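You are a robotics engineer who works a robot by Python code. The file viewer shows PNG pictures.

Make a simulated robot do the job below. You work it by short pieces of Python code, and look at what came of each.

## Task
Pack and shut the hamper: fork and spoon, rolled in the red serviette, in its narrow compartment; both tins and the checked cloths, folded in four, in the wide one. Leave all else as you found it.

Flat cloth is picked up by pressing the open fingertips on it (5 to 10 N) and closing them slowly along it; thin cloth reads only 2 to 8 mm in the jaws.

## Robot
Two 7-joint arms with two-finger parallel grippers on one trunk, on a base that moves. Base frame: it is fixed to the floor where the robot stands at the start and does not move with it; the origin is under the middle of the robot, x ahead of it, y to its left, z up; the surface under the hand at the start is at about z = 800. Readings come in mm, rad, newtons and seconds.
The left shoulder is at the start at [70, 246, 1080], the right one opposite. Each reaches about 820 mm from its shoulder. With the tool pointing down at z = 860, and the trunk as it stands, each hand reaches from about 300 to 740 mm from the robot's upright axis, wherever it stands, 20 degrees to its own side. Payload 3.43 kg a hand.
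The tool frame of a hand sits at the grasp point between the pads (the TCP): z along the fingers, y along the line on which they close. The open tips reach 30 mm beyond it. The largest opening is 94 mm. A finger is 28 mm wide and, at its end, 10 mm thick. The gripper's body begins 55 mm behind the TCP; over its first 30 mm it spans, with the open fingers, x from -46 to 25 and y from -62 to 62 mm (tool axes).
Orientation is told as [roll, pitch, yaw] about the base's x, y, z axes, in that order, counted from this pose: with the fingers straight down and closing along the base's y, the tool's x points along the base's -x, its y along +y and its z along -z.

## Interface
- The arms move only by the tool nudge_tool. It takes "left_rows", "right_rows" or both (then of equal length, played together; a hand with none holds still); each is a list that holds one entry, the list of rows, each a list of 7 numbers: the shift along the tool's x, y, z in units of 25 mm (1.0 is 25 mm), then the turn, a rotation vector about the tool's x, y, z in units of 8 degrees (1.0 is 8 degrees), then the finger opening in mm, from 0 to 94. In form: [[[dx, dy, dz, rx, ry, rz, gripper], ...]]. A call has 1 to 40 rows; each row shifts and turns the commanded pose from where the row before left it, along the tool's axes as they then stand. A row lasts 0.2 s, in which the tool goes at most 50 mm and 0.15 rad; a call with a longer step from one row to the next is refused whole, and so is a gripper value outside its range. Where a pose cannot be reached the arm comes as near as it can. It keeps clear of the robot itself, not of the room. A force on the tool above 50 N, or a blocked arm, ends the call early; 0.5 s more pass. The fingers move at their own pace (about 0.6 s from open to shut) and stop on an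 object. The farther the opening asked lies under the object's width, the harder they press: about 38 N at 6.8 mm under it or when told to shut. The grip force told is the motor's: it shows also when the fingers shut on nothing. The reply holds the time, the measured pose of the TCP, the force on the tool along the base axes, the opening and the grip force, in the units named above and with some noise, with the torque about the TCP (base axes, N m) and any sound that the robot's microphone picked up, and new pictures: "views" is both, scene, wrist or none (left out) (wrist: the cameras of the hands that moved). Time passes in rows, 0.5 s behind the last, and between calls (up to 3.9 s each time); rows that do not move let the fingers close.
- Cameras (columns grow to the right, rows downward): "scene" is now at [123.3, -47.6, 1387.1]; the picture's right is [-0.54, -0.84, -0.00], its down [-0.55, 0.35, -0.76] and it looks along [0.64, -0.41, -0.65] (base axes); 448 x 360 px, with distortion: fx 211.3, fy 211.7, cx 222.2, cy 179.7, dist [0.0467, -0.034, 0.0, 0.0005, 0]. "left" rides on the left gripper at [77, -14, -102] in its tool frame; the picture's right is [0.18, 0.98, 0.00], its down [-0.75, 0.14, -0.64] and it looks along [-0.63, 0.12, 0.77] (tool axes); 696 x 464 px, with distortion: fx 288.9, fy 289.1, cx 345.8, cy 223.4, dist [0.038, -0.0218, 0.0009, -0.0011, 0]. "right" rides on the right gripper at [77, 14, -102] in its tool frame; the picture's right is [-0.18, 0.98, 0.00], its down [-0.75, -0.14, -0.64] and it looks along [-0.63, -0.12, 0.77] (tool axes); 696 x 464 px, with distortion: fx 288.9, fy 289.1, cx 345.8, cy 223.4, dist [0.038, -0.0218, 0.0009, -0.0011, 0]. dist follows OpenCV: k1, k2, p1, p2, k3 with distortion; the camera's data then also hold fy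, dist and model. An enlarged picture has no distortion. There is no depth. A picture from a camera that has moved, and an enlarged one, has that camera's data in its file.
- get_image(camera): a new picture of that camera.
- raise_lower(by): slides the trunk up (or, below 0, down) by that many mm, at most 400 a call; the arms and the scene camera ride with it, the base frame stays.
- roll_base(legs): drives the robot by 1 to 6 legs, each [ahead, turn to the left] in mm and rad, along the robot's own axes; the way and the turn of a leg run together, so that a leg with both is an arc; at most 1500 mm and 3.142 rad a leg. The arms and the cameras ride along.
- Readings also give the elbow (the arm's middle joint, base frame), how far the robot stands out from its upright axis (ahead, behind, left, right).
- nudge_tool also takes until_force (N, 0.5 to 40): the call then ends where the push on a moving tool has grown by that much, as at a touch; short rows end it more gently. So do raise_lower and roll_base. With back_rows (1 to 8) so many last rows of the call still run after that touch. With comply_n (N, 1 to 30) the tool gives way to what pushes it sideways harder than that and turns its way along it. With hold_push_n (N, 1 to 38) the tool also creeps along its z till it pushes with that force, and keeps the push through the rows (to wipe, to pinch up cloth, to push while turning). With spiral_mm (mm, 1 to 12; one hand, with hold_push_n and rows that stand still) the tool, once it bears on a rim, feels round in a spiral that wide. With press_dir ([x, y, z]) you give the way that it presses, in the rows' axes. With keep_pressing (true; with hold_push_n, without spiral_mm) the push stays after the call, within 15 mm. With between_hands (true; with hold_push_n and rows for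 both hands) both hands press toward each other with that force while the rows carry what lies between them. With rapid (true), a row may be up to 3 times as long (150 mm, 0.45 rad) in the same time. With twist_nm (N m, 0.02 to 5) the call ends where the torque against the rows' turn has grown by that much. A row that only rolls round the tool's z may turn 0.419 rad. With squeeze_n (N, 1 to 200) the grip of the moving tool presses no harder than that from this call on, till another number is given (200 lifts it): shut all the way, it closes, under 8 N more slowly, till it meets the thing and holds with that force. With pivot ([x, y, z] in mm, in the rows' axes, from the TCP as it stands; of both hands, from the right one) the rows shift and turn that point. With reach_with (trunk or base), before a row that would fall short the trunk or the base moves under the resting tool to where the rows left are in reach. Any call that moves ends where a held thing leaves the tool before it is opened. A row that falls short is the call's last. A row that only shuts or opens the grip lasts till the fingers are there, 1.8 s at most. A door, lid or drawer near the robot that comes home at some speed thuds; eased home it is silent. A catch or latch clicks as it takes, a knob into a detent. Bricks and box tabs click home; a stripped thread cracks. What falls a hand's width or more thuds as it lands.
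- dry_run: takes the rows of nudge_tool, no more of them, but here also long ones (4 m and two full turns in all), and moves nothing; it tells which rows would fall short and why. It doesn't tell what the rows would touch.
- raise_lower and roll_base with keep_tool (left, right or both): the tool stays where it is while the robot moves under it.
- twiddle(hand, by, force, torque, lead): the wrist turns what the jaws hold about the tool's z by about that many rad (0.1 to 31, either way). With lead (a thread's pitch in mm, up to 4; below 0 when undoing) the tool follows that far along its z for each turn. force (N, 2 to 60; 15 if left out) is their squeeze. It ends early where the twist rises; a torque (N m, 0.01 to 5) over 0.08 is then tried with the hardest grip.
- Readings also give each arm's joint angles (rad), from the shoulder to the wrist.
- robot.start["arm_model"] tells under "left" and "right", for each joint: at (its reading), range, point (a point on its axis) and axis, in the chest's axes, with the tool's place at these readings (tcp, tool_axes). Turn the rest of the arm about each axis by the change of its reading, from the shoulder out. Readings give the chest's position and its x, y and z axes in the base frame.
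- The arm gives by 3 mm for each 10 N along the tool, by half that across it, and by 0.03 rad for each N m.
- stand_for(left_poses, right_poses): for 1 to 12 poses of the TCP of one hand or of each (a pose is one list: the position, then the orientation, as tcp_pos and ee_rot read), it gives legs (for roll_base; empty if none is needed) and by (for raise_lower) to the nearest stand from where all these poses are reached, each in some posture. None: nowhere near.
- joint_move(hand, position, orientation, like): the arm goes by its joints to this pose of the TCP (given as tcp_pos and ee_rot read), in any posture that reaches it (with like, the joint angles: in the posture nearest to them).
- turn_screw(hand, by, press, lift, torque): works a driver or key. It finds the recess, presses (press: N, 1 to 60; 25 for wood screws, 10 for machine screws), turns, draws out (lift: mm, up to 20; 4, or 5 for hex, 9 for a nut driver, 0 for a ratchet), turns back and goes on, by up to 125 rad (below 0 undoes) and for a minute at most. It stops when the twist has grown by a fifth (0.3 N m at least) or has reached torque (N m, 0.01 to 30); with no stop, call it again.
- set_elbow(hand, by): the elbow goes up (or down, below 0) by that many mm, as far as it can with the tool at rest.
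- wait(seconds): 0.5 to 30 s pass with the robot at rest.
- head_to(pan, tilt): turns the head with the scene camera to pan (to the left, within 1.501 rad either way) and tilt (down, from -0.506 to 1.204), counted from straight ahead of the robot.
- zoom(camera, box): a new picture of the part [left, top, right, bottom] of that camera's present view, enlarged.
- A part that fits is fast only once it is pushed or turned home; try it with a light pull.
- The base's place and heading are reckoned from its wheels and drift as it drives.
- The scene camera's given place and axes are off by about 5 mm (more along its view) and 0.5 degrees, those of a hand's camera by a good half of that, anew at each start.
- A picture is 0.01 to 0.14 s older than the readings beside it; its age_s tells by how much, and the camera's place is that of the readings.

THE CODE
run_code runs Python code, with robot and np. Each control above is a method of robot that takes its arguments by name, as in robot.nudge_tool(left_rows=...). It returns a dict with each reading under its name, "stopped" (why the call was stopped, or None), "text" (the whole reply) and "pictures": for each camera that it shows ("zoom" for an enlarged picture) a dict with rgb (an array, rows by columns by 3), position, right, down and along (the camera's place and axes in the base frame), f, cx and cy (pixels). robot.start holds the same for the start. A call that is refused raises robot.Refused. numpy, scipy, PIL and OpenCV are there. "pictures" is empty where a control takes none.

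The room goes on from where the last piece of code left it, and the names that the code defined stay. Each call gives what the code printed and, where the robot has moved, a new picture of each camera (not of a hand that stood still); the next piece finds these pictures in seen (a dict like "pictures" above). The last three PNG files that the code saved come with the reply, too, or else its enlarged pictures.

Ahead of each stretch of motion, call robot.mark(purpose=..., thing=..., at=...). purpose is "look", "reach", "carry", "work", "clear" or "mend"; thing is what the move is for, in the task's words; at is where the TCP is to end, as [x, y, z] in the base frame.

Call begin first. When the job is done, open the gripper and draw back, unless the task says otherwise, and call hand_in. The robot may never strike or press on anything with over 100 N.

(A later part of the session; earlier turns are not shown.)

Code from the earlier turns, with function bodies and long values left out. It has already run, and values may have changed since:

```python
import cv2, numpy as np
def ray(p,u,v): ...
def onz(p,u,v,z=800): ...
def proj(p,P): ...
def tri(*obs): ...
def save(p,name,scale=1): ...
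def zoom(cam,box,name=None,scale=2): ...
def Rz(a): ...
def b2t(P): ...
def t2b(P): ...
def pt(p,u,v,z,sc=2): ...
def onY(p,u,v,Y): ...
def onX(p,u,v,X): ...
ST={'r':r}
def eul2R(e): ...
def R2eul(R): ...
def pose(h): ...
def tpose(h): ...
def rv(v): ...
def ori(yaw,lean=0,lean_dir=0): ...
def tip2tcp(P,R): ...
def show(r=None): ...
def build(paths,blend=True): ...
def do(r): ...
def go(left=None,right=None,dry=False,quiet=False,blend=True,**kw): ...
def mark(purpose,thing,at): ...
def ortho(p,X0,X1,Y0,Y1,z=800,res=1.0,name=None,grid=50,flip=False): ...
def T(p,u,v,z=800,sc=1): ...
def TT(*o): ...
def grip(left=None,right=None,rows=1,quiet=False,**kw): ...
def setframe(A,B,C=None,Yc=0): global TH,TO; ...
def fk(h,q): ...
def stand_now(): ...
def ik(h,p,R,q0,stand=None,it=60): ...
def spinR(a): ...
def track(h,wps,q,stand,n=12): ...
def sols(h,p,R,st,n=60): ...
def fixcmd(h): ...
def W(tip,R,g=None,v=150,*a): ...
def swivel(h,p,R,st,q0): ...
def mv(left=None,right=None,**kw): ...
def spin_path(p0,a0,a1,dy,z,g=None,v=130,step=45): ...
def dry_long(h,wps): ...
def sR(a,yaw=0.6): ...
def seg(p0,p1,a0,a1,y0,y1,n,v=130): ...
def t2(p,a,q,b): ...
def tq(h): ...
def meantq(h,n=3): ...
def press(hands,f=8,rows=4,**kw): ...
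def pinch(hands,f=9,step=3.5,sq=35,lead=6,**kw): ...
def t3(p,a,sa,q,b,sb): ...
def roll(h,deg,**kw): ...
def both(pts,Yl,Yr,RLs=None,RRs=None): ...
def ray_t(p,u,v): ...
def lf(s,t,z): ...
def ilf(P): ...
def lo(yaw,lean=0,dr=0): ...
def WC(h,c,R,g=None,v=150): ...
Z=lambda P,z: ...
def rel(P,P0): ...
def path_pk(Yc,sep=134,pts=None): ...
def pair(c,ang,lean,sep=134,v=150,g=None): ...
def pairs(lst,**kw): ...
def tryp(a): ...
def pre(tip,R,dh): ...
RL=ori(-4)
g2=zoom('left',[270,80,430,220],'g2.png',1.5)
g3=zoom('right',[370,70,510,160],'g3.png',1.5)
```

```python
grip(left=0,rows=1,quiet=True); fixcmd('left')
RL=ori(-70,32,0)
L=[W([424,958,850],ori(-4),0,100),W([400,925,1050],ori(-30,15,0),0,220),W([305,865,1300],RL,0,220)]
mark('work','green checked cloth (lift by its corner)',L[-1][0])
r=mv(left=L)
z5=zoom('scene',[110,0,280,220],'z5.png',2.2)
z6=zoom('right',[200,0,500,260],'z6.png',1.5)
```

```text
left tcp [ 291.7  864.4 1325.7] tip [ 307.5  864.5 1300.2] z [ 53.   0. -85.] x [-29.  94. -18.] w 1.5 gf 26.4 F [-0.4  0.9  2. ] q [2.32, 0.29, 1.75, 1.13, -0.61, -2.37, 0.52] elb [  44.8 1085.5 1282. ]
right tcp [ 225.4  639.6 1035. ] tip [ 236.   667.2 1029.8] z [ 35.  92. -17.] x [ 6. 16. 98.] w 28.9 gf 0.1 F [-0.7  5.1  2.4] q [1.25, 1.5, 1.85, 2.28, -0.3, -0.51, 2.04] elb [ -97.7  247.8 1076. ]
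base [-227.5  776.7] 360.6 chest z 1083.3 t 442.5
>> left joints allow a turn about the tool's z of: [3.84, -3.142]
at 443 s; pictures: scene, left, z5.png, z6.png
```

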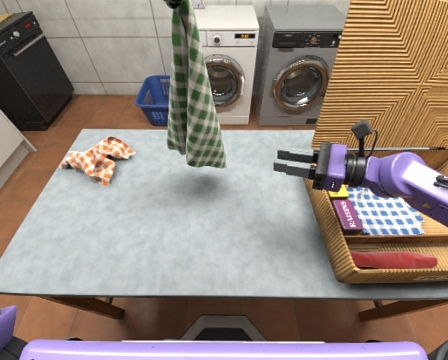

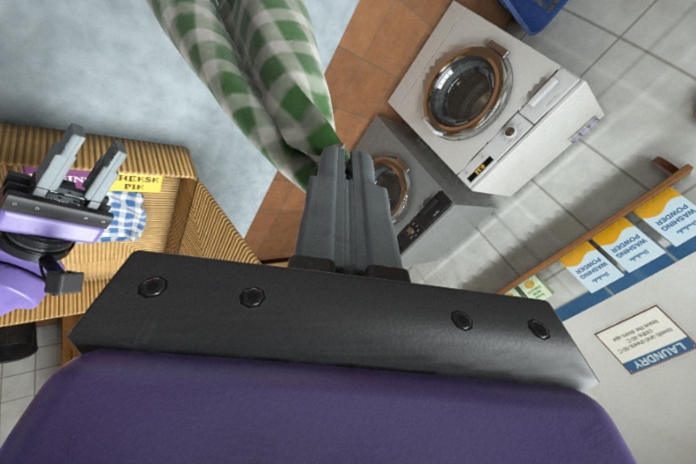

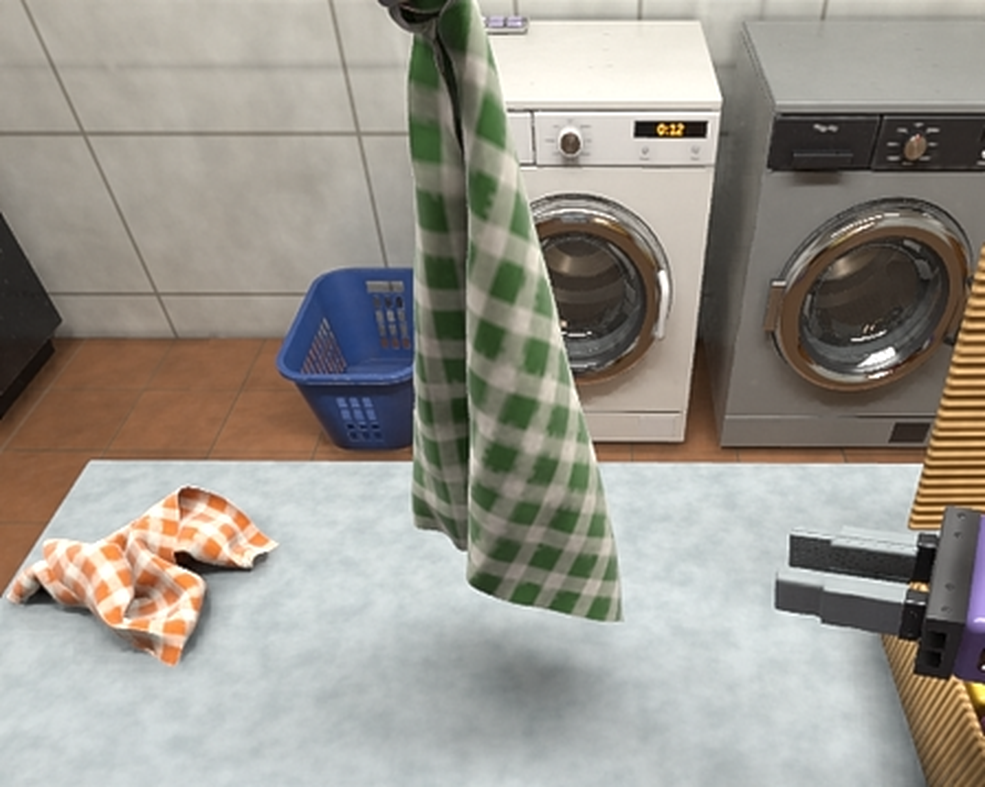

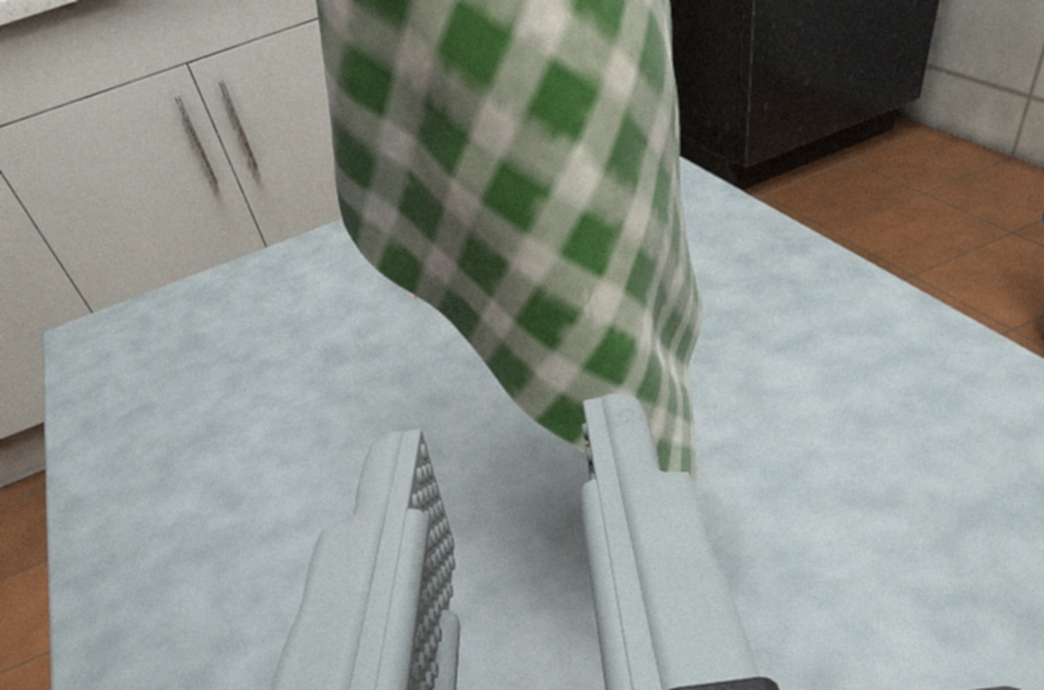

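```python
print(t3(z5,(468,580),2.2,z6,(345,232),1.5))
o,d=ray_t(z5,622/2.2,620/2.2)
for s in (560,600,640,680): P=o+d*s; print(P,proj(z6,t2b(P))*1.5)
RL=ori(55,28,-35)
L=[W([298,850,1292],ori(-5,30,-15),0,150),W([290,835,1290],RL,0,150)]
print(tryp(dict(left=L)))
mark('work','green checked cloth (turn its corner to the right hand)',L[-1][0])
r=mv(left=L)
z5=zoom('scene',[130,0,300,220],'z5.png',2.2)
z6=zoom('right',[200,0,500,260],'z6.png',1.5)
```

```text
(array([ 244.8,  865.6, 1002.8]), [2.5, 2.5])
[262.4 762.6 946.6] [[515.9 464.8]]
[288.1 761.3 916. ] [[590. 500.]]
[313.8 760.  885.4] [[652.6 529.8]]
[339.6 758.8 854.8] [[706.3 555.3]]
dry 18 rows: ['every row is in reach']

left tcp [ 281.2  843.3 1316.9] tip [ 292.6  835.4 1290.3] z [ 38. -27. -89.] x [-57. -82.   0.] w 1.5 gf 26.4 F [0.4 2.  0.9] q [2.57, 0.33, 1.28, 1.12, -0.22, -1.89, 2.38] elb [  -1.1 1095.9 1317. ]
right tcp [ 225.3  639.5 1034.9] tip [ 235.9  667.1 1029.7] z [ 35.  92. -17.] x [ 6. 16. 98.] w 28.9 gf 0.1 F [-0.4  5.6  2. ] q [1.25, 1.5, 1.85, 2.28, -0.3, -0.51, 2.04] elb [ -97.7  247.8 1075. ]
base [-227.5  776.7] 360.6 chest z 1082.9 t 451.1
>> left joints allow a turn about the tool's z of: [6.109, -1.047]
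at 452 s; pictures: scene, left, z5.png, z6.png
```

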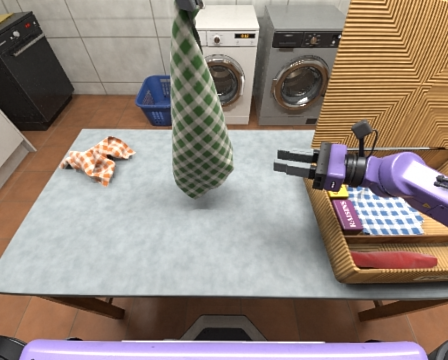

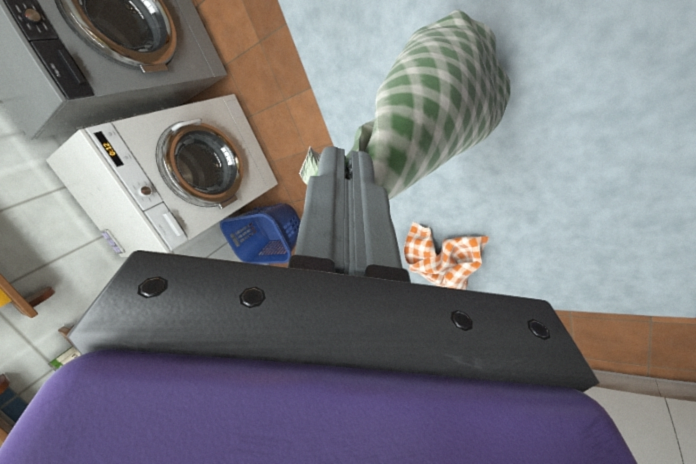

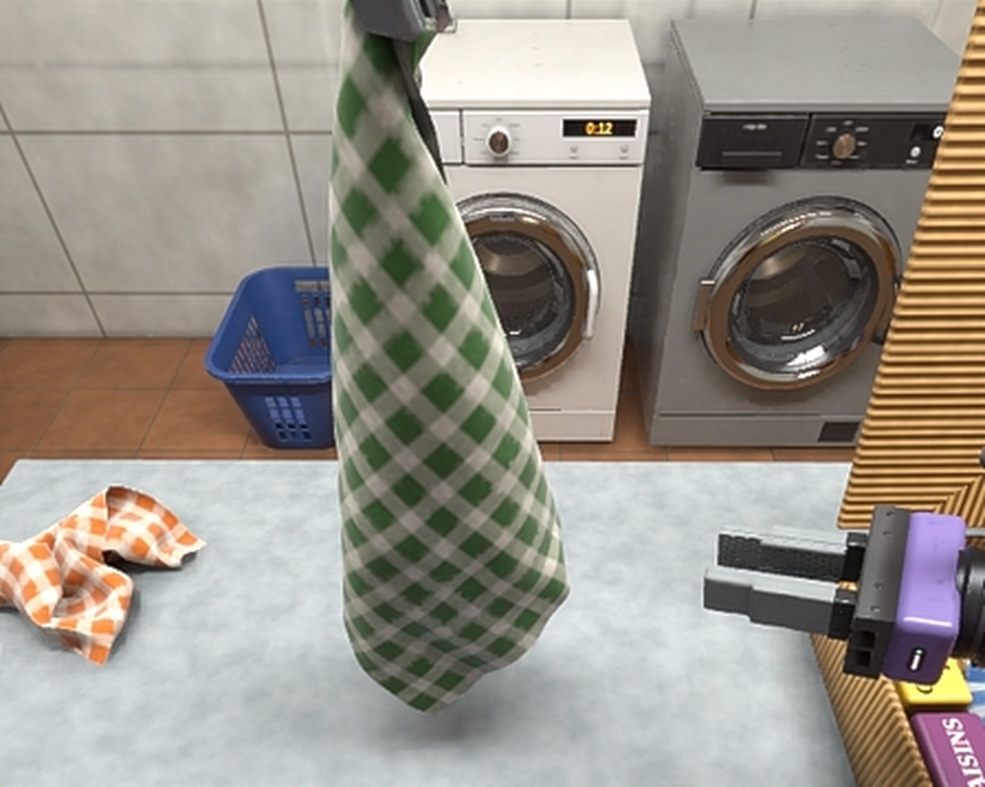

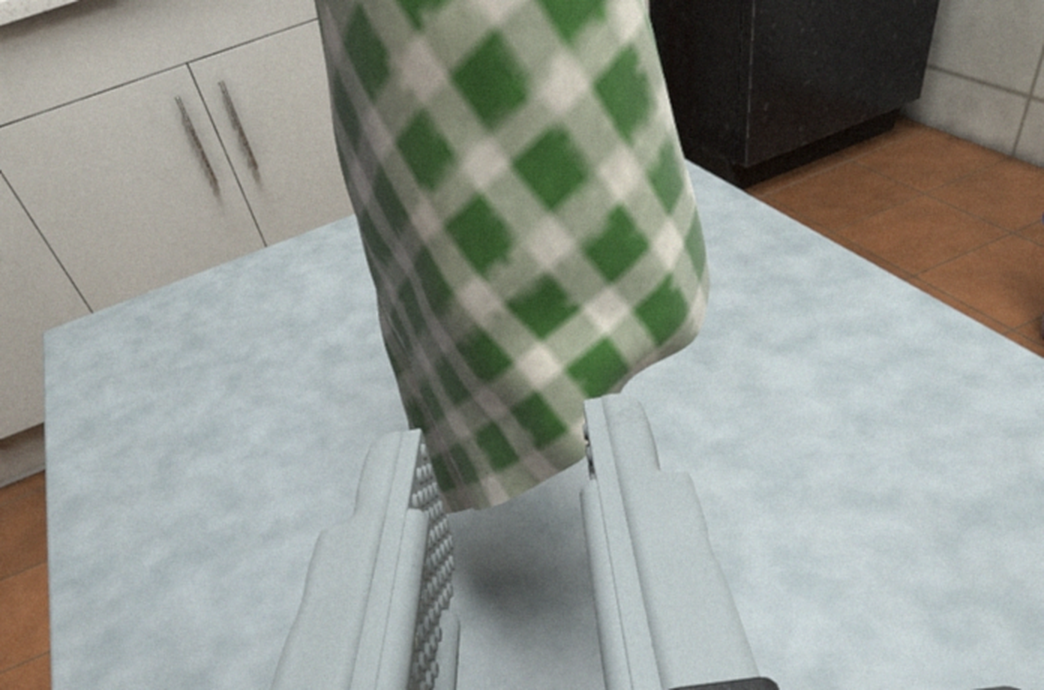

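```python
z5=zoom('scene',[150,0,280,220],'z5.png',2.2)
z7=zoom('left',[260,0,560,240],'z7.png',1.5)
pr=robot.get_image(camera='right')['pictures']['right']; save(pr,'r.png',1.5)
```

```text
at 454 s; pictures: z5.png, z7.png, r.png
```

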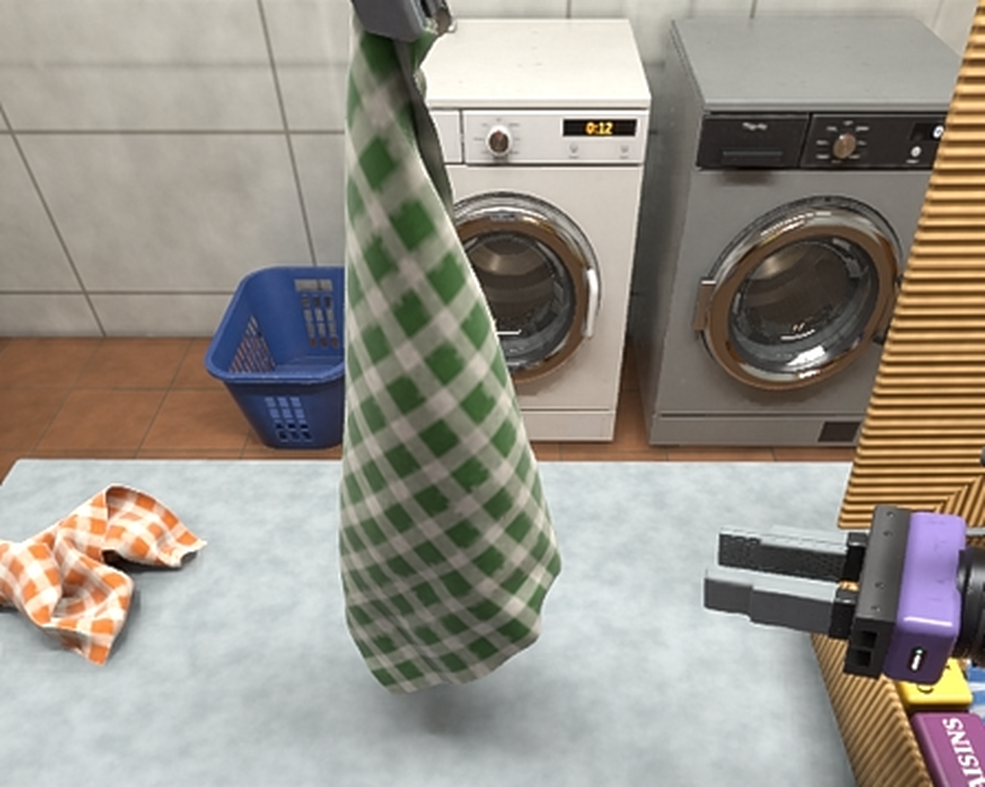

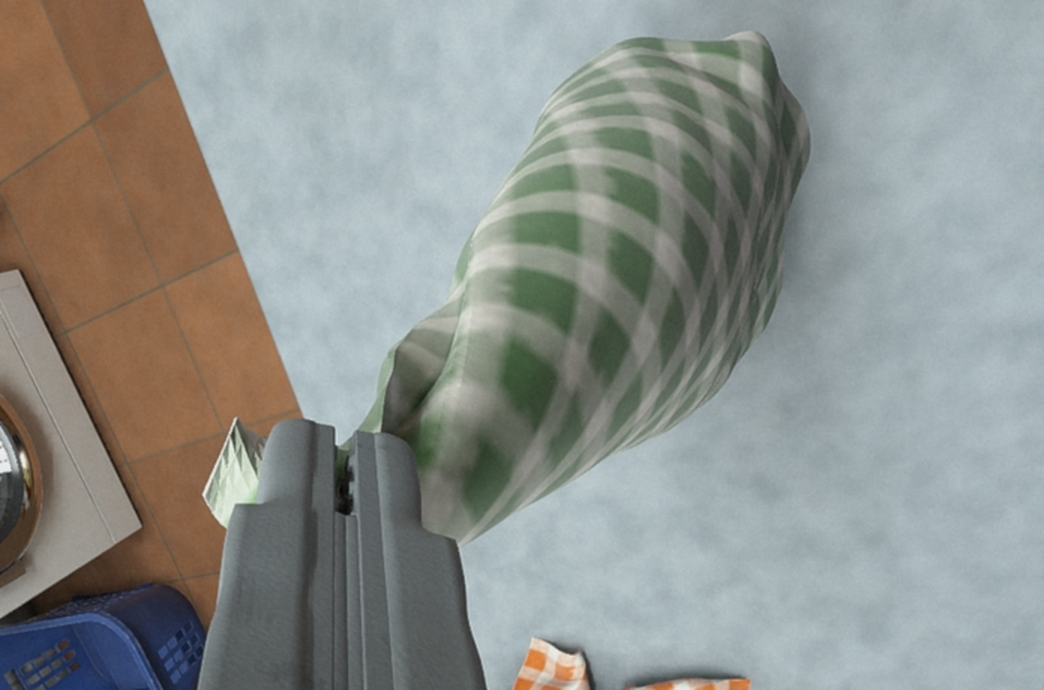

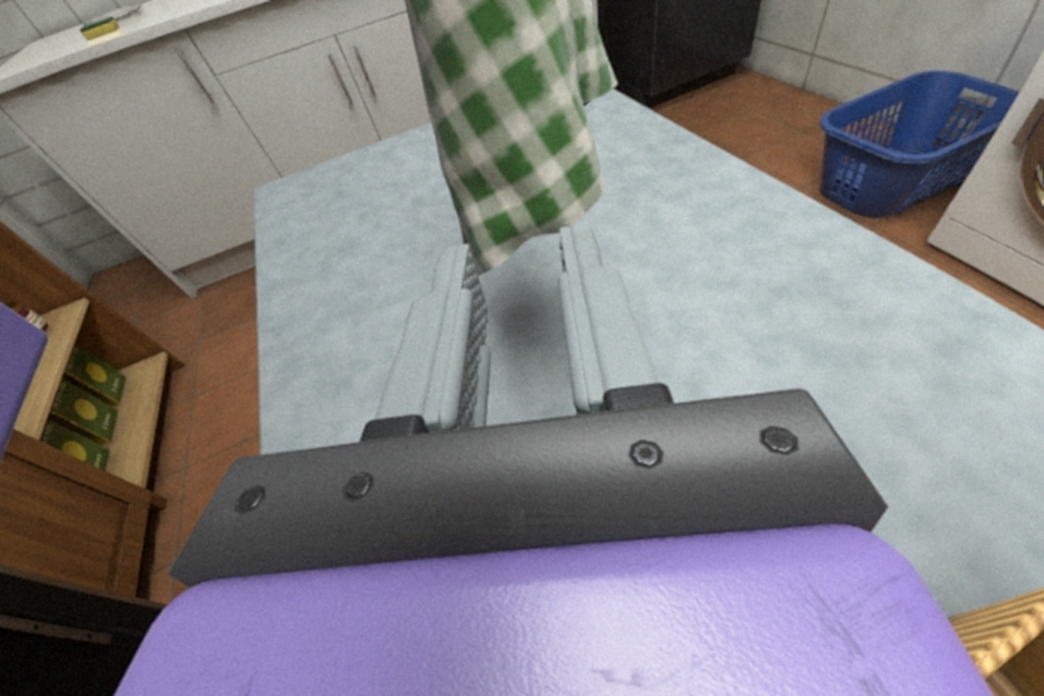

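```python
r=do(robot.wait(seconds=3))
z5=zoom('scene',[150,0,280,220],'z5.png',2.2)
z7=zoom('left',[260,0,560,240],'z7.png',1.5)
z6=zoom('right',[240,0,480,200],'z6.png',1.5)
```

```text
at 458 s; pictures: scene, z5.png, z7.png, z6.png
```

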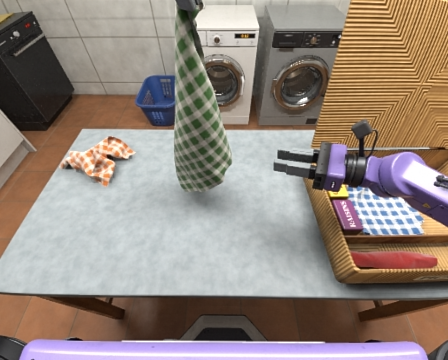

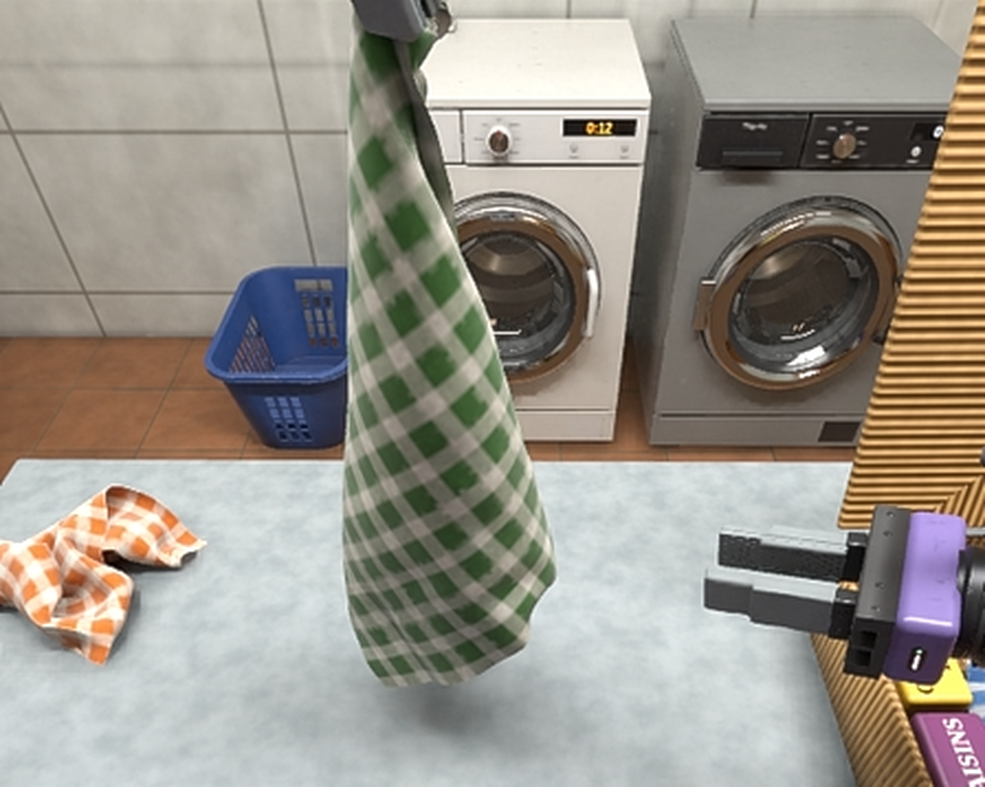

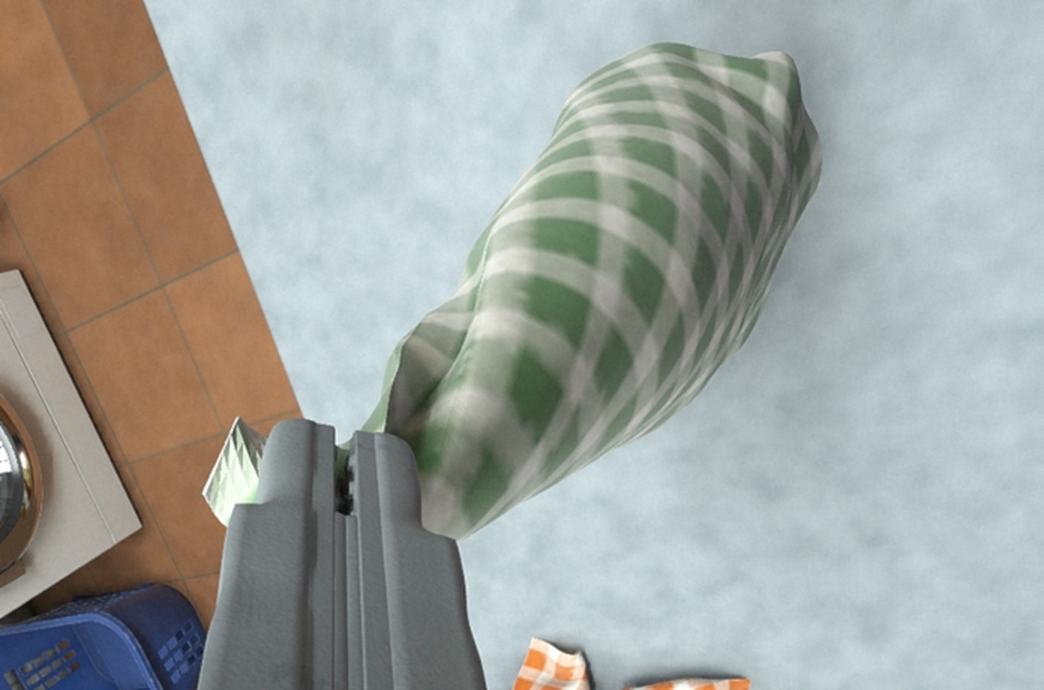

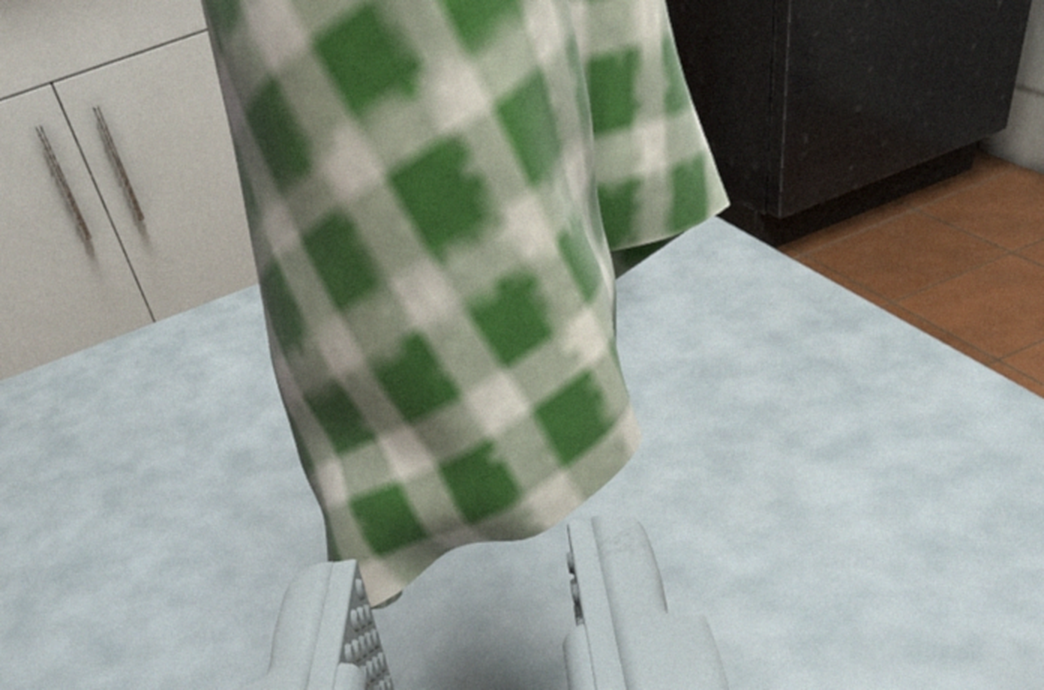

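```python
o,d=ray_t(z6,728/1.5,205/1.5)
for s in (260,300,340,380,420): P=o+d*s; print(P,proj(z5,t2b(P))*2.2,proj(z7,t2b(P))*1.5,np.linalg.norm(P-[292,835,1290]))
print(t3(z5,(555,580),2.2,z6,(635,450),1.5),t3(z5,(525,648),2.2,z6,(375,602),1.5),t3(z5,(525,648),2.2,z7,(785,55),1.5),t3(z5,(555,580),2.2,z7,(660,43),1.5))
```

```text
[ 335.8  756.6 1030.2] [[562.1 462.4]] [[475.7  96.4]] 274.8913886204495
[ 355.5  787.9 1014.9] [[518.  461.6]] [[466.9 193.6]] 286.21714458078543
[375.2 819.2 999.7] [[477.5 460.8]] [[459.5 274.4]] 302.4487265079447
[394.9 850.4 984.4] [[440.3 460.1]] [[453.4 342.7]] 322.8470388288806
[414.6 881.7 969.1] [[405.9 459.5]] [[448.1 401.2]] 346.677355468851
(array([302.6, 761.3, 965.4]), [13.9, 13.9]) (array([236.7, 781.4, 946.3]), [0.8, 0.8]) (array([233.4, 783. , 949.1]), [1.9, 1.9]) (array([275. , 761.6, 974.6]), [1.3, 1.3])
at 458 s; pictures: none, as the robot has not moved
```

```python
zk=z6
RR=ori(-100,84,80)
mark('reach','green checked cloth (second corner)',[385,835,1000])
r=mv(right=[W([310,690,1020],ori(-106,82,74),32,170),W([372,765,1002],RR,34,130)])
z6=zoom('right',[240,0,480,240],'z6.png',1.5)
z5=zoom('scene',[170,90,290,200],'z5.png',2.2)
```

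```text
left tcp [ 281.3  842.9 1316.5] tip [ 292.7  835.  1289.9] z [ 38. -27. -89.] x [-57. -82.   0.] w 1.5 gf 26.2 F [0.5 1.8 1.2] q [2.57, 0.33, 1.28, 1.12, -0.23, -1.89, 2.38] elb [  -1.1 1095.9 1318. ]
right tcp [ 366.4  735.4 1005.2] tip [ 371.5  764.8 1002.1] z [ 17.  98. -10.] x [ 2. 10. 99.] w 35.0 gf 0.0 F [-0.8  5.8  1.8] q [1.26, 0.8, 1.83, 1.54, -0.2, -0.79, 1.95] elb [  64.8  348.5 1024. ]
base [-227.5  776.7] 360.6 chest z 1084.0 t 459.9
>> right joints allow a turn about the tool's z of: [1.745, -5.411]
at 460 s; pictures: scene, right, z6.png, z5.png
```

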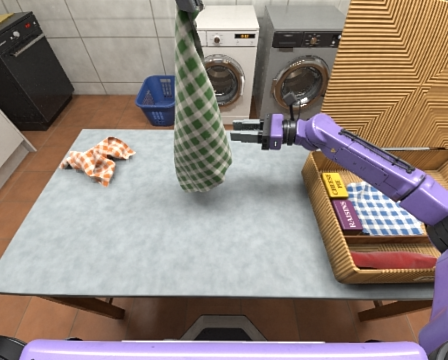

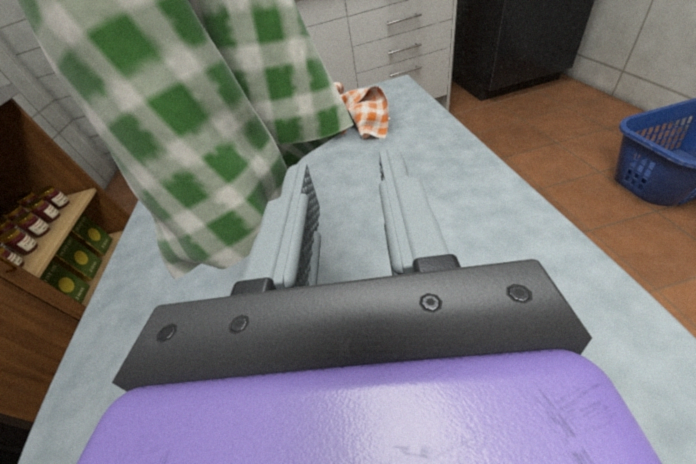

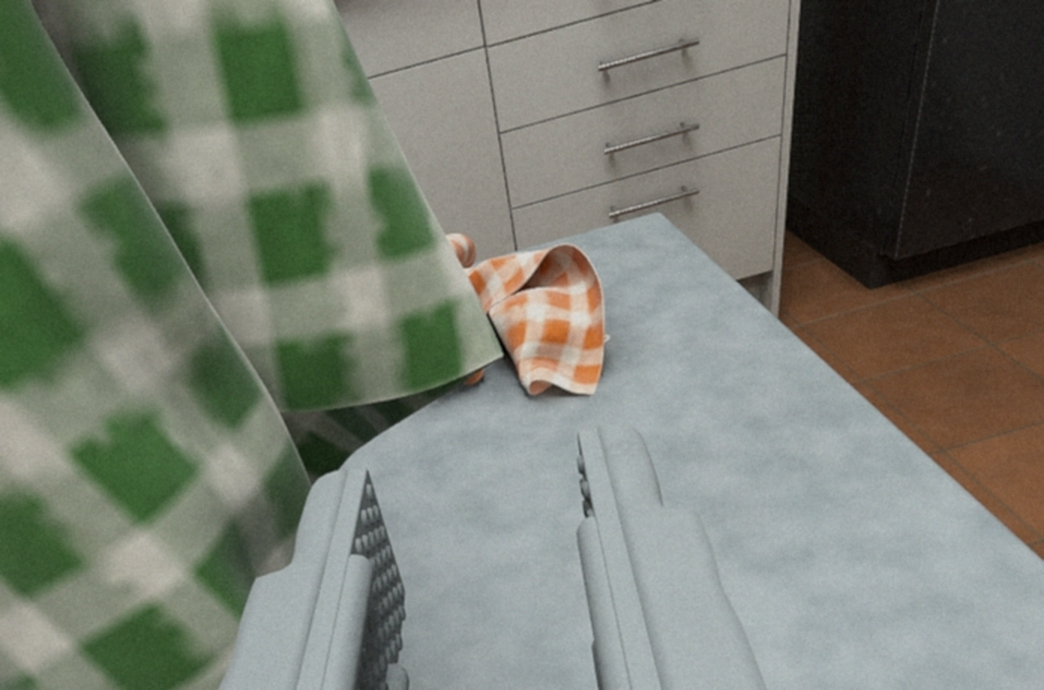

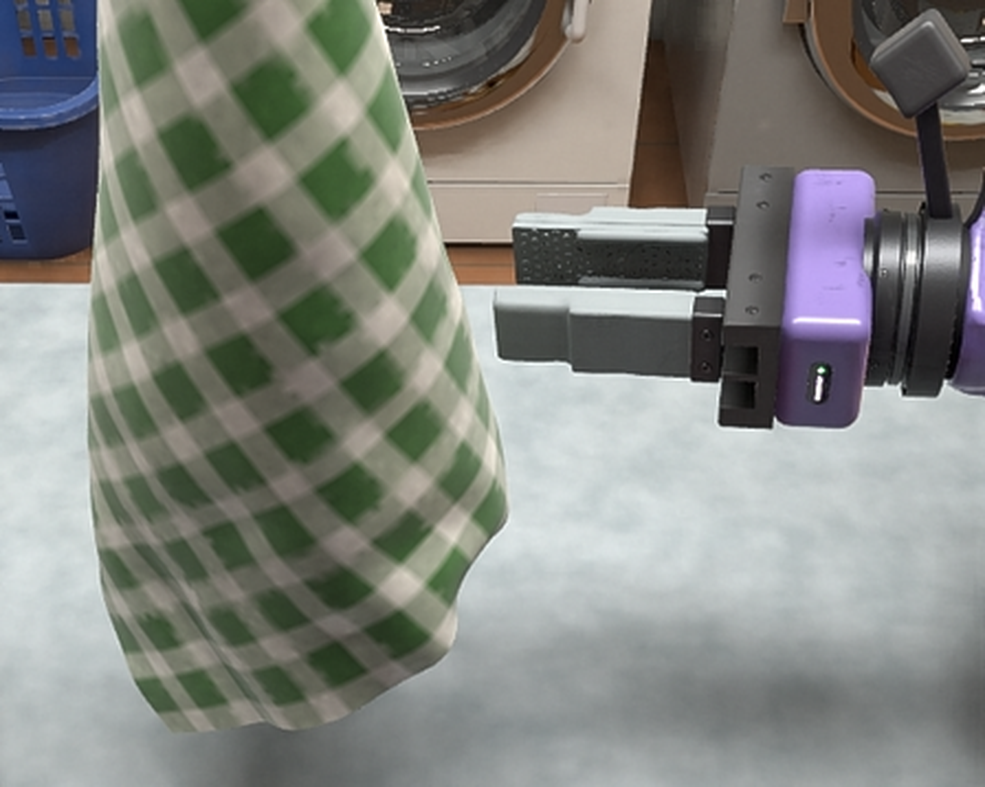

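```python
for n,a_,b_ in [('K',(728,205),(501,355)),('sq1 bl',(668,232),(403,392)),('sq1 tl',(675,160),(400,313)),('sq2 br',(633,243),(358,404)),('sq2 tr',(637,180),(355,338)),('hem',(680,75),(412,178)),('sq3 tr',(638,47),(328,182))]:
    print(n,t3(zk,a_,1.5,z6,b_,1.5))
```

```text
K (array([389.6, 842.5, 989.1]), [0.7, 0.7])
sq1 bl (array([362.9, 832.3, 992.3]), [0.1, 0.1])
sq1 tl (array([ 367.2,  834.5, 1010.3]), [0.2, 0.2])
sq2 br (array([351.4, 832.6, 992.5]), [0.1, 0.1])
sq2 tr (array([ 355.4,  835.5, 1007.7]), [0.4, 0.4])
hem (array([ 377.3,  848.5, 1029.7]), [3.7, 3.7])
sq3 tr (array([ 359.5,  839.1, 1039.4]), [0.3, 0.3])
at 460 s; pictures: none, as the robot has not moved
```

```python
RL=ori(-15,30,-20)
L=[W([296,850,1290],ori(25,28,-30),0,60,1.2),W([300,865,1290],RL,0,60,1.6)]
Rr=[W([335,705,1003],ori(-102,84,78),34,90),W([300,690,1003],ori(-105,84,75),34,60)]
mark('work','green checked cloth (turn its corner to the right hand)',L[-1][0])
r=mv(left=L,right=Rr)
r=do(robot.wait(seconds=2))
z6=zoom('right',[230,0,490,240],'z6.png',1.5)
z5=zoom('scene',[150,60,270,200],'z5.png',2.2)
z7=zoom('left',[200,0,500,240],'z7.png',1.5)
```

```text
left tcp [ 289.   869.8 1316. ] tip [ 303.   864.7 1290. ] z [ 47. -17. -87.] x [-84.  21. -49.] w 1.5 gf 26.2 F [-0.8  1.4  1.6] q [2.41, 0.41, 1.57, 1.19, -0.5, -2.07, 1.31] elb [  24.8 1116.  1290. ]
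right tcp [ 292.6  661.3 1005.9] tip [ 300.3  690.2 1002.7] z [ 26.  96. -11.] x [ 3. 10. 99.] w 35.0 gf 0.1 F [-0.7  5.3  2. ] q [1.16, 1.2, 1.87, 1.94, -0.15, -0.67, 1.86] elb [ -23.4  275.5 1039. ]
base [-227.5  776.7] 360.6 chest z 1083.9 t 465.1
>> left joints allow a turn about the tool's z of: [4.887, -2.269]
>> right joints allow a turn about the tool's z of: [1.92, -5.236]
at 468 s; pictures: scene, right, left, z6.png, z5.png, z7.png
```

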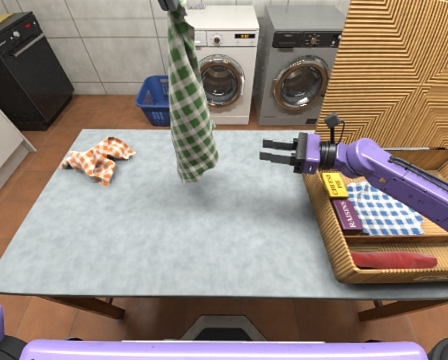

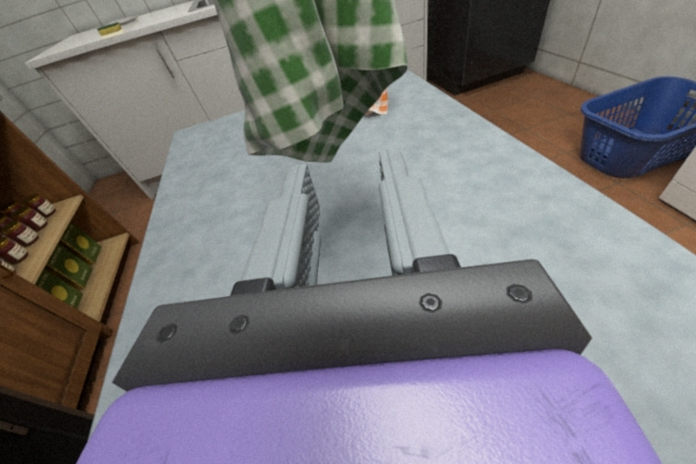

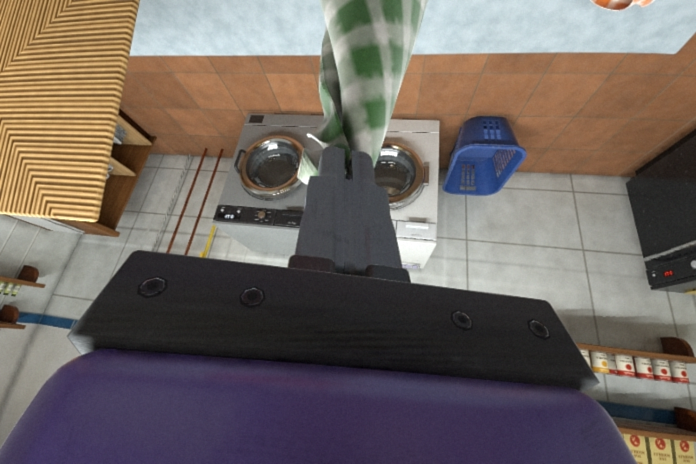

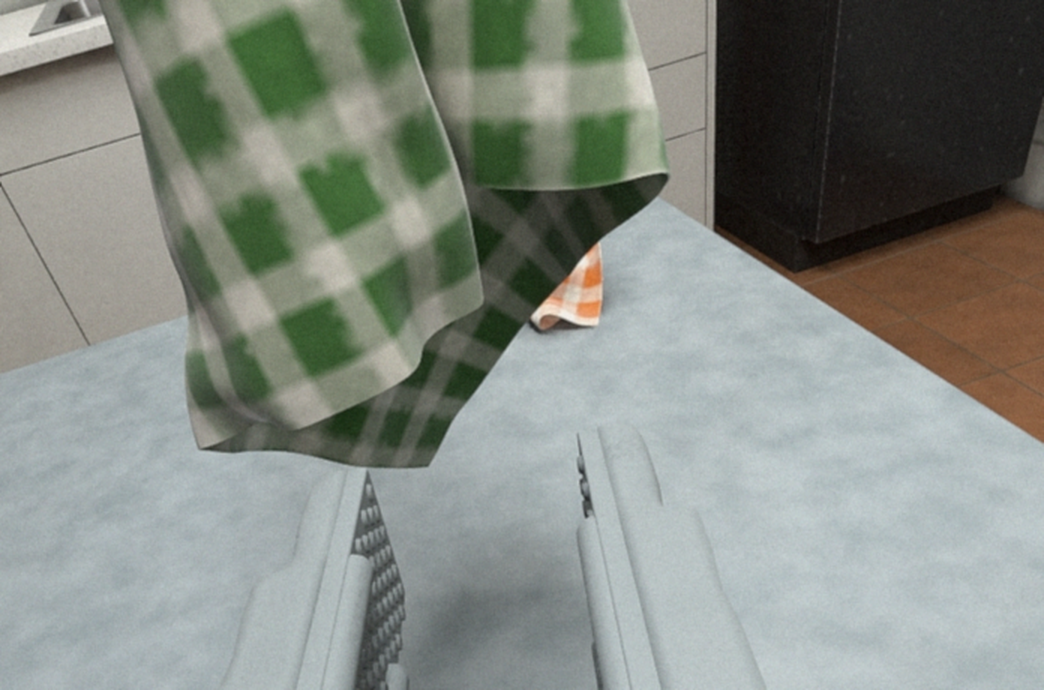

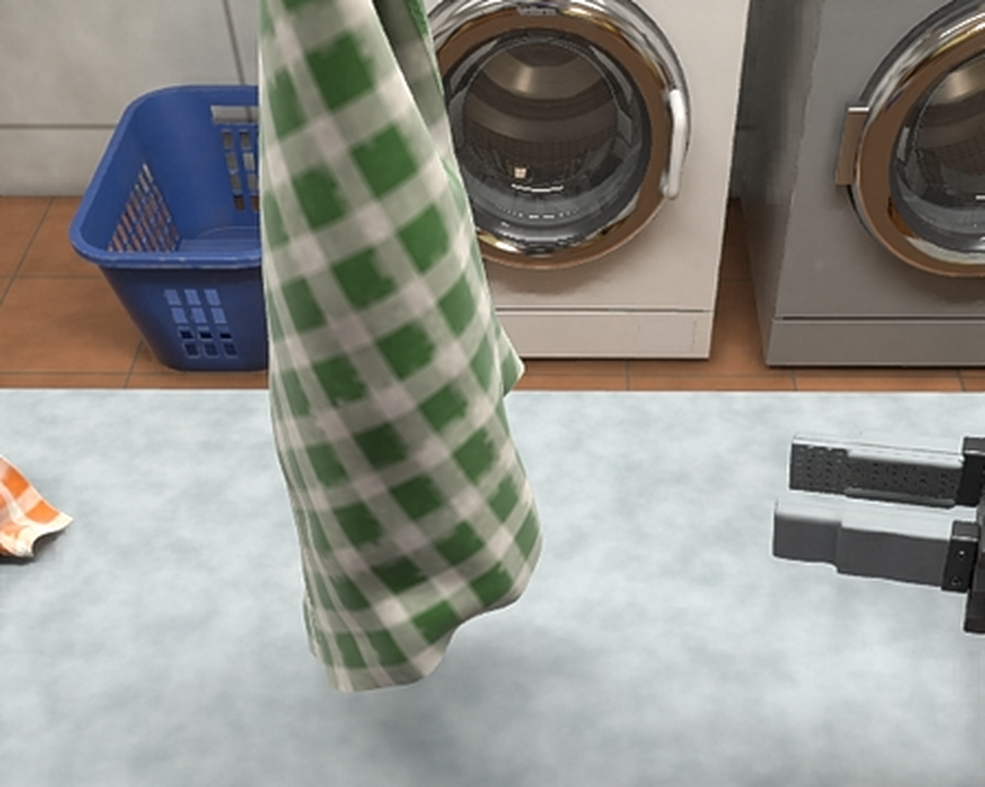

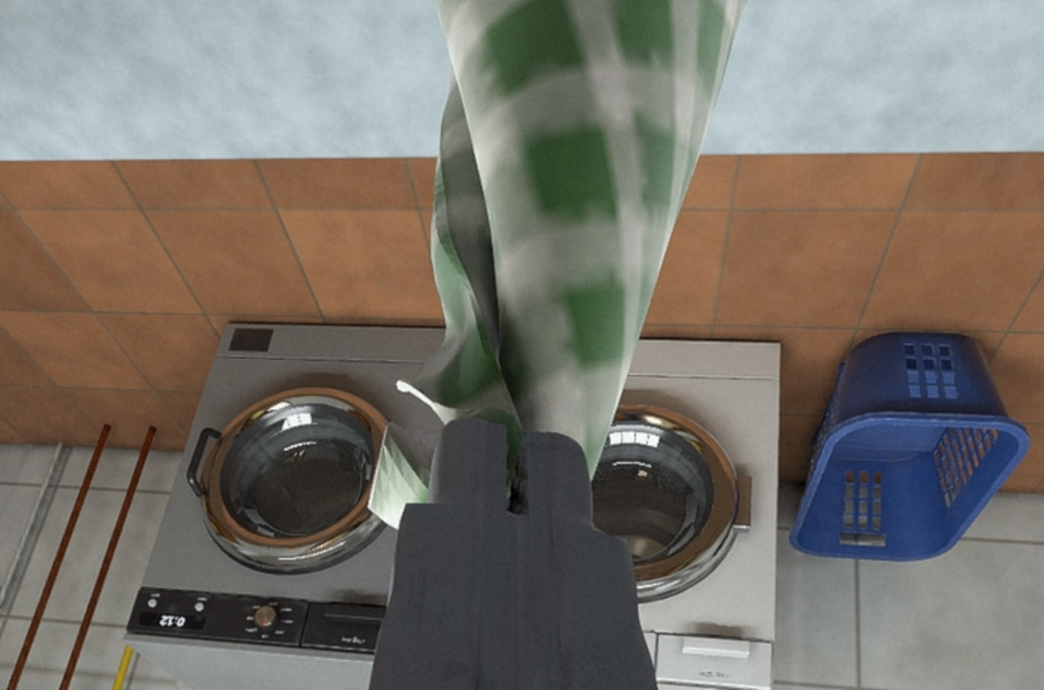

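```python
print('K',t3(z6,(668,175),1.5,z5,(522,368),2.2))
print('A end',t3(z6,(482,300),1.5,z5,(540,545),2.2),t3(z6,(482,300),1.5,z5,(520,598),2.2),t3(z6,(420,365),1.5,z5,(520,598),2.2))
print('lobe',t3(z6,(200,447),1.5,z5,(335,690),2.2),t3(z6,(300,430),1.5,z5,(430,680),2.2))
for uv,ss in [((428,467),(380,420,460,500)),((480,187),(240,270,300,330))]:
    o,d=ray_t(z6,uv[0]/1.5,uv[1]/1.5)
    for s in ss: P=o+d*s; print(uv,P,round(np.linalg.norm(P-[303,865,1290])))
z8=zoom('left',[280,90,400,210],'z8.png',1.4)
z9=zoom('scene',[150,0,220,70],'z9.png',2)
```

```text
K (array([ 390.3,  807.6, 1003.8]), [1.9, 1.9])
A end (array([318.1, 800. , 976.4]), [18.2, 18.2]) (array([311.4, 810.9, 963.6]), [30.0, 30.0]) (array([297.9, 810.5, 958.8]), [16.9, 16.9])
lobe (array([229.6, 885.5, 936. ]), [7.7, 7.7]) (array([258.3, 851.7, 933.5]), [9.9, 9.9])
(428, 467) [310.  885.3 887.7] 403
(428, 467) [313.  918.8 865.9] 428
(428, 467) [315.9 952.3 844.2] 454
(428, 467) [318.8 985.7 822.5] 483
(480, 187) [ 333.2  790.8 1022.3] 279
(480, 187) [ 339.5  818.7 1013.3] 283
(480, 187) [ 345.9  846.6 1004.3] 289
(480, 187) [352.3 874.5 995.3] 299
at 468 s; pictures: z8.png, z9.png
```

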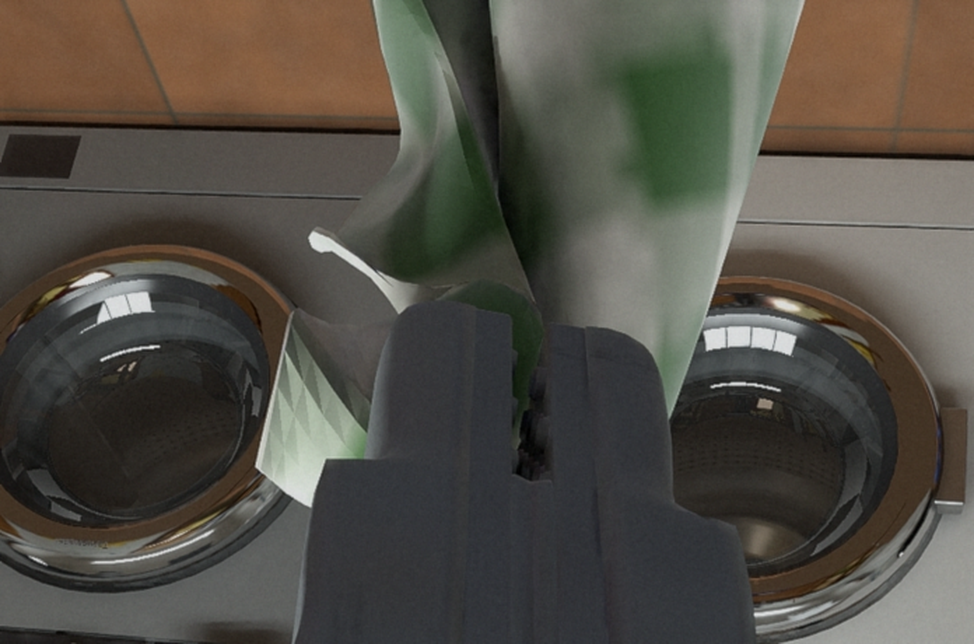

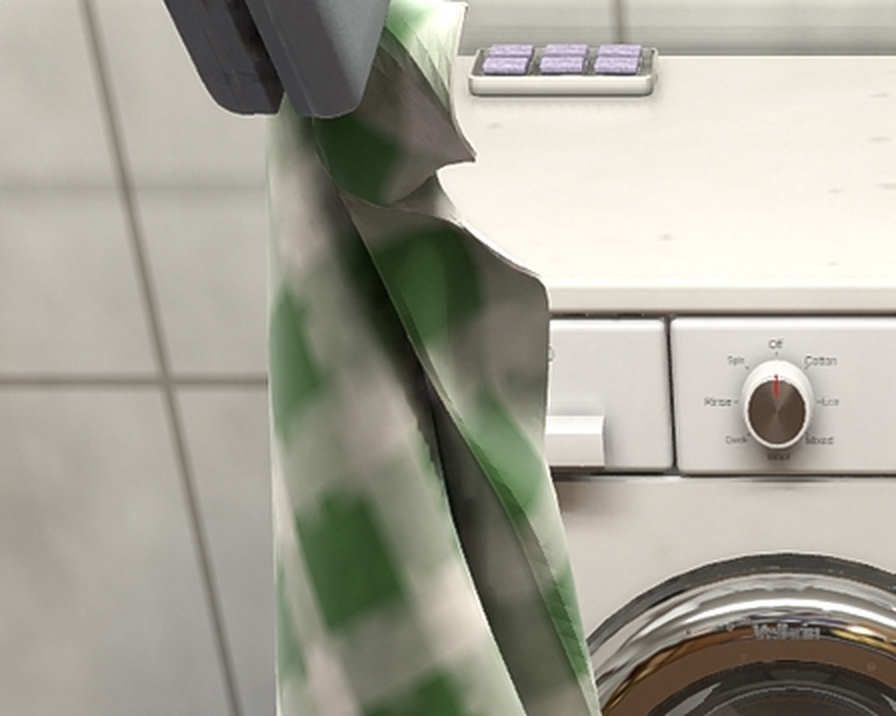

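```python
mark('work','green checked cloth (raise it for the regrasp)',[292,870,1486])
r=do(robot.raise_lower(by=170,keep_tool='right')); ST['cmd']={}; show()
pl_,Rl_=tpose('left'); tipL=pl_+30*Rl_[:,2]
L=[W(tipL+[-15,-25,18],RL,0,60),W(tipL+[-35,-55,38],RL,0,60)]
RR=ori(-15,130,75)
Rr=[W([280,740,990],ori(-60,105,75),40,120),W([262,820,985],RR,50,120)]
print(tryp(dict(left=L,right=Rr)))
dry_long('right',Rr+[W([278,885,1040],RR),W([280,890,1085],RR)])
```

```text
left tcp [ 288.2  869.9 1486.1] tip [ 302.2  864.8 1460.1] z [ 47. -17. -87.] x [-84.  21. -49.] w 1.5 gf 26.5 F [-0.2  1.3  1.6] q [2.41, 0.4, 1.57, 1.19, -0.49, -2.08, 1.31] elb [  23.9 1115.5 1460. ]
right tcp [ 292.6  661.3 1005.5] tip [ 300.4  690.1 1002.3] z [ 26.  96. -11.] x [ 3. 10. 99.] w 35.0 gf 0.0 F [-0.3  5.6  2.2] q [0.76, 1.03, 1.93, 1.7, -0.03, -0.75, 1.42] elb [ -20.6  302.3 1135. ]
base [-227.5  776.7] 360.6 chest z 1252.7 t 471.0
dry 16 rows: ['every row is in reach']

['every row is in reach']
at 471 s; pictures: scene, left
```

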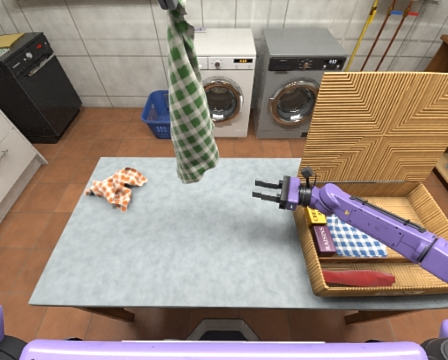

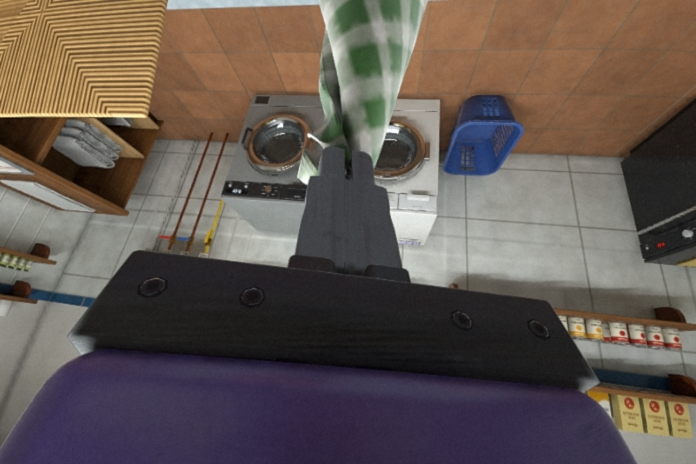

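```python
zD=z6
z6=zoom('right',[230,0,490,170],'z6.png',1.5)
q=np.array(ST['r']['right_joint angles']); pc,Rt,pts,axs=fk('right',q); print(np.linalg.norm(pts-pc,axis=1))
o,d=ray_t(zD,428/1.5,467/1.5)
for s in (380,420,460,500): P=o+d*s+[-1,0,170]; print(P,proj(z6,t2b(P))*1.5)
```

```text
[512.5 524.  506.4 493.8 396.1 190.  135. ]
[ 309.   885.3 1057.7] [[202.8  -0.2]]
[ 312.   918.8 1035.9] [[228.3  88.3]]
[ 314.9  952.3 1014.2] [[247.7 155.7]]
[317.8 985.7 992.5] [[263.  208.9]]
at 471 s; pictures: z6.png
```

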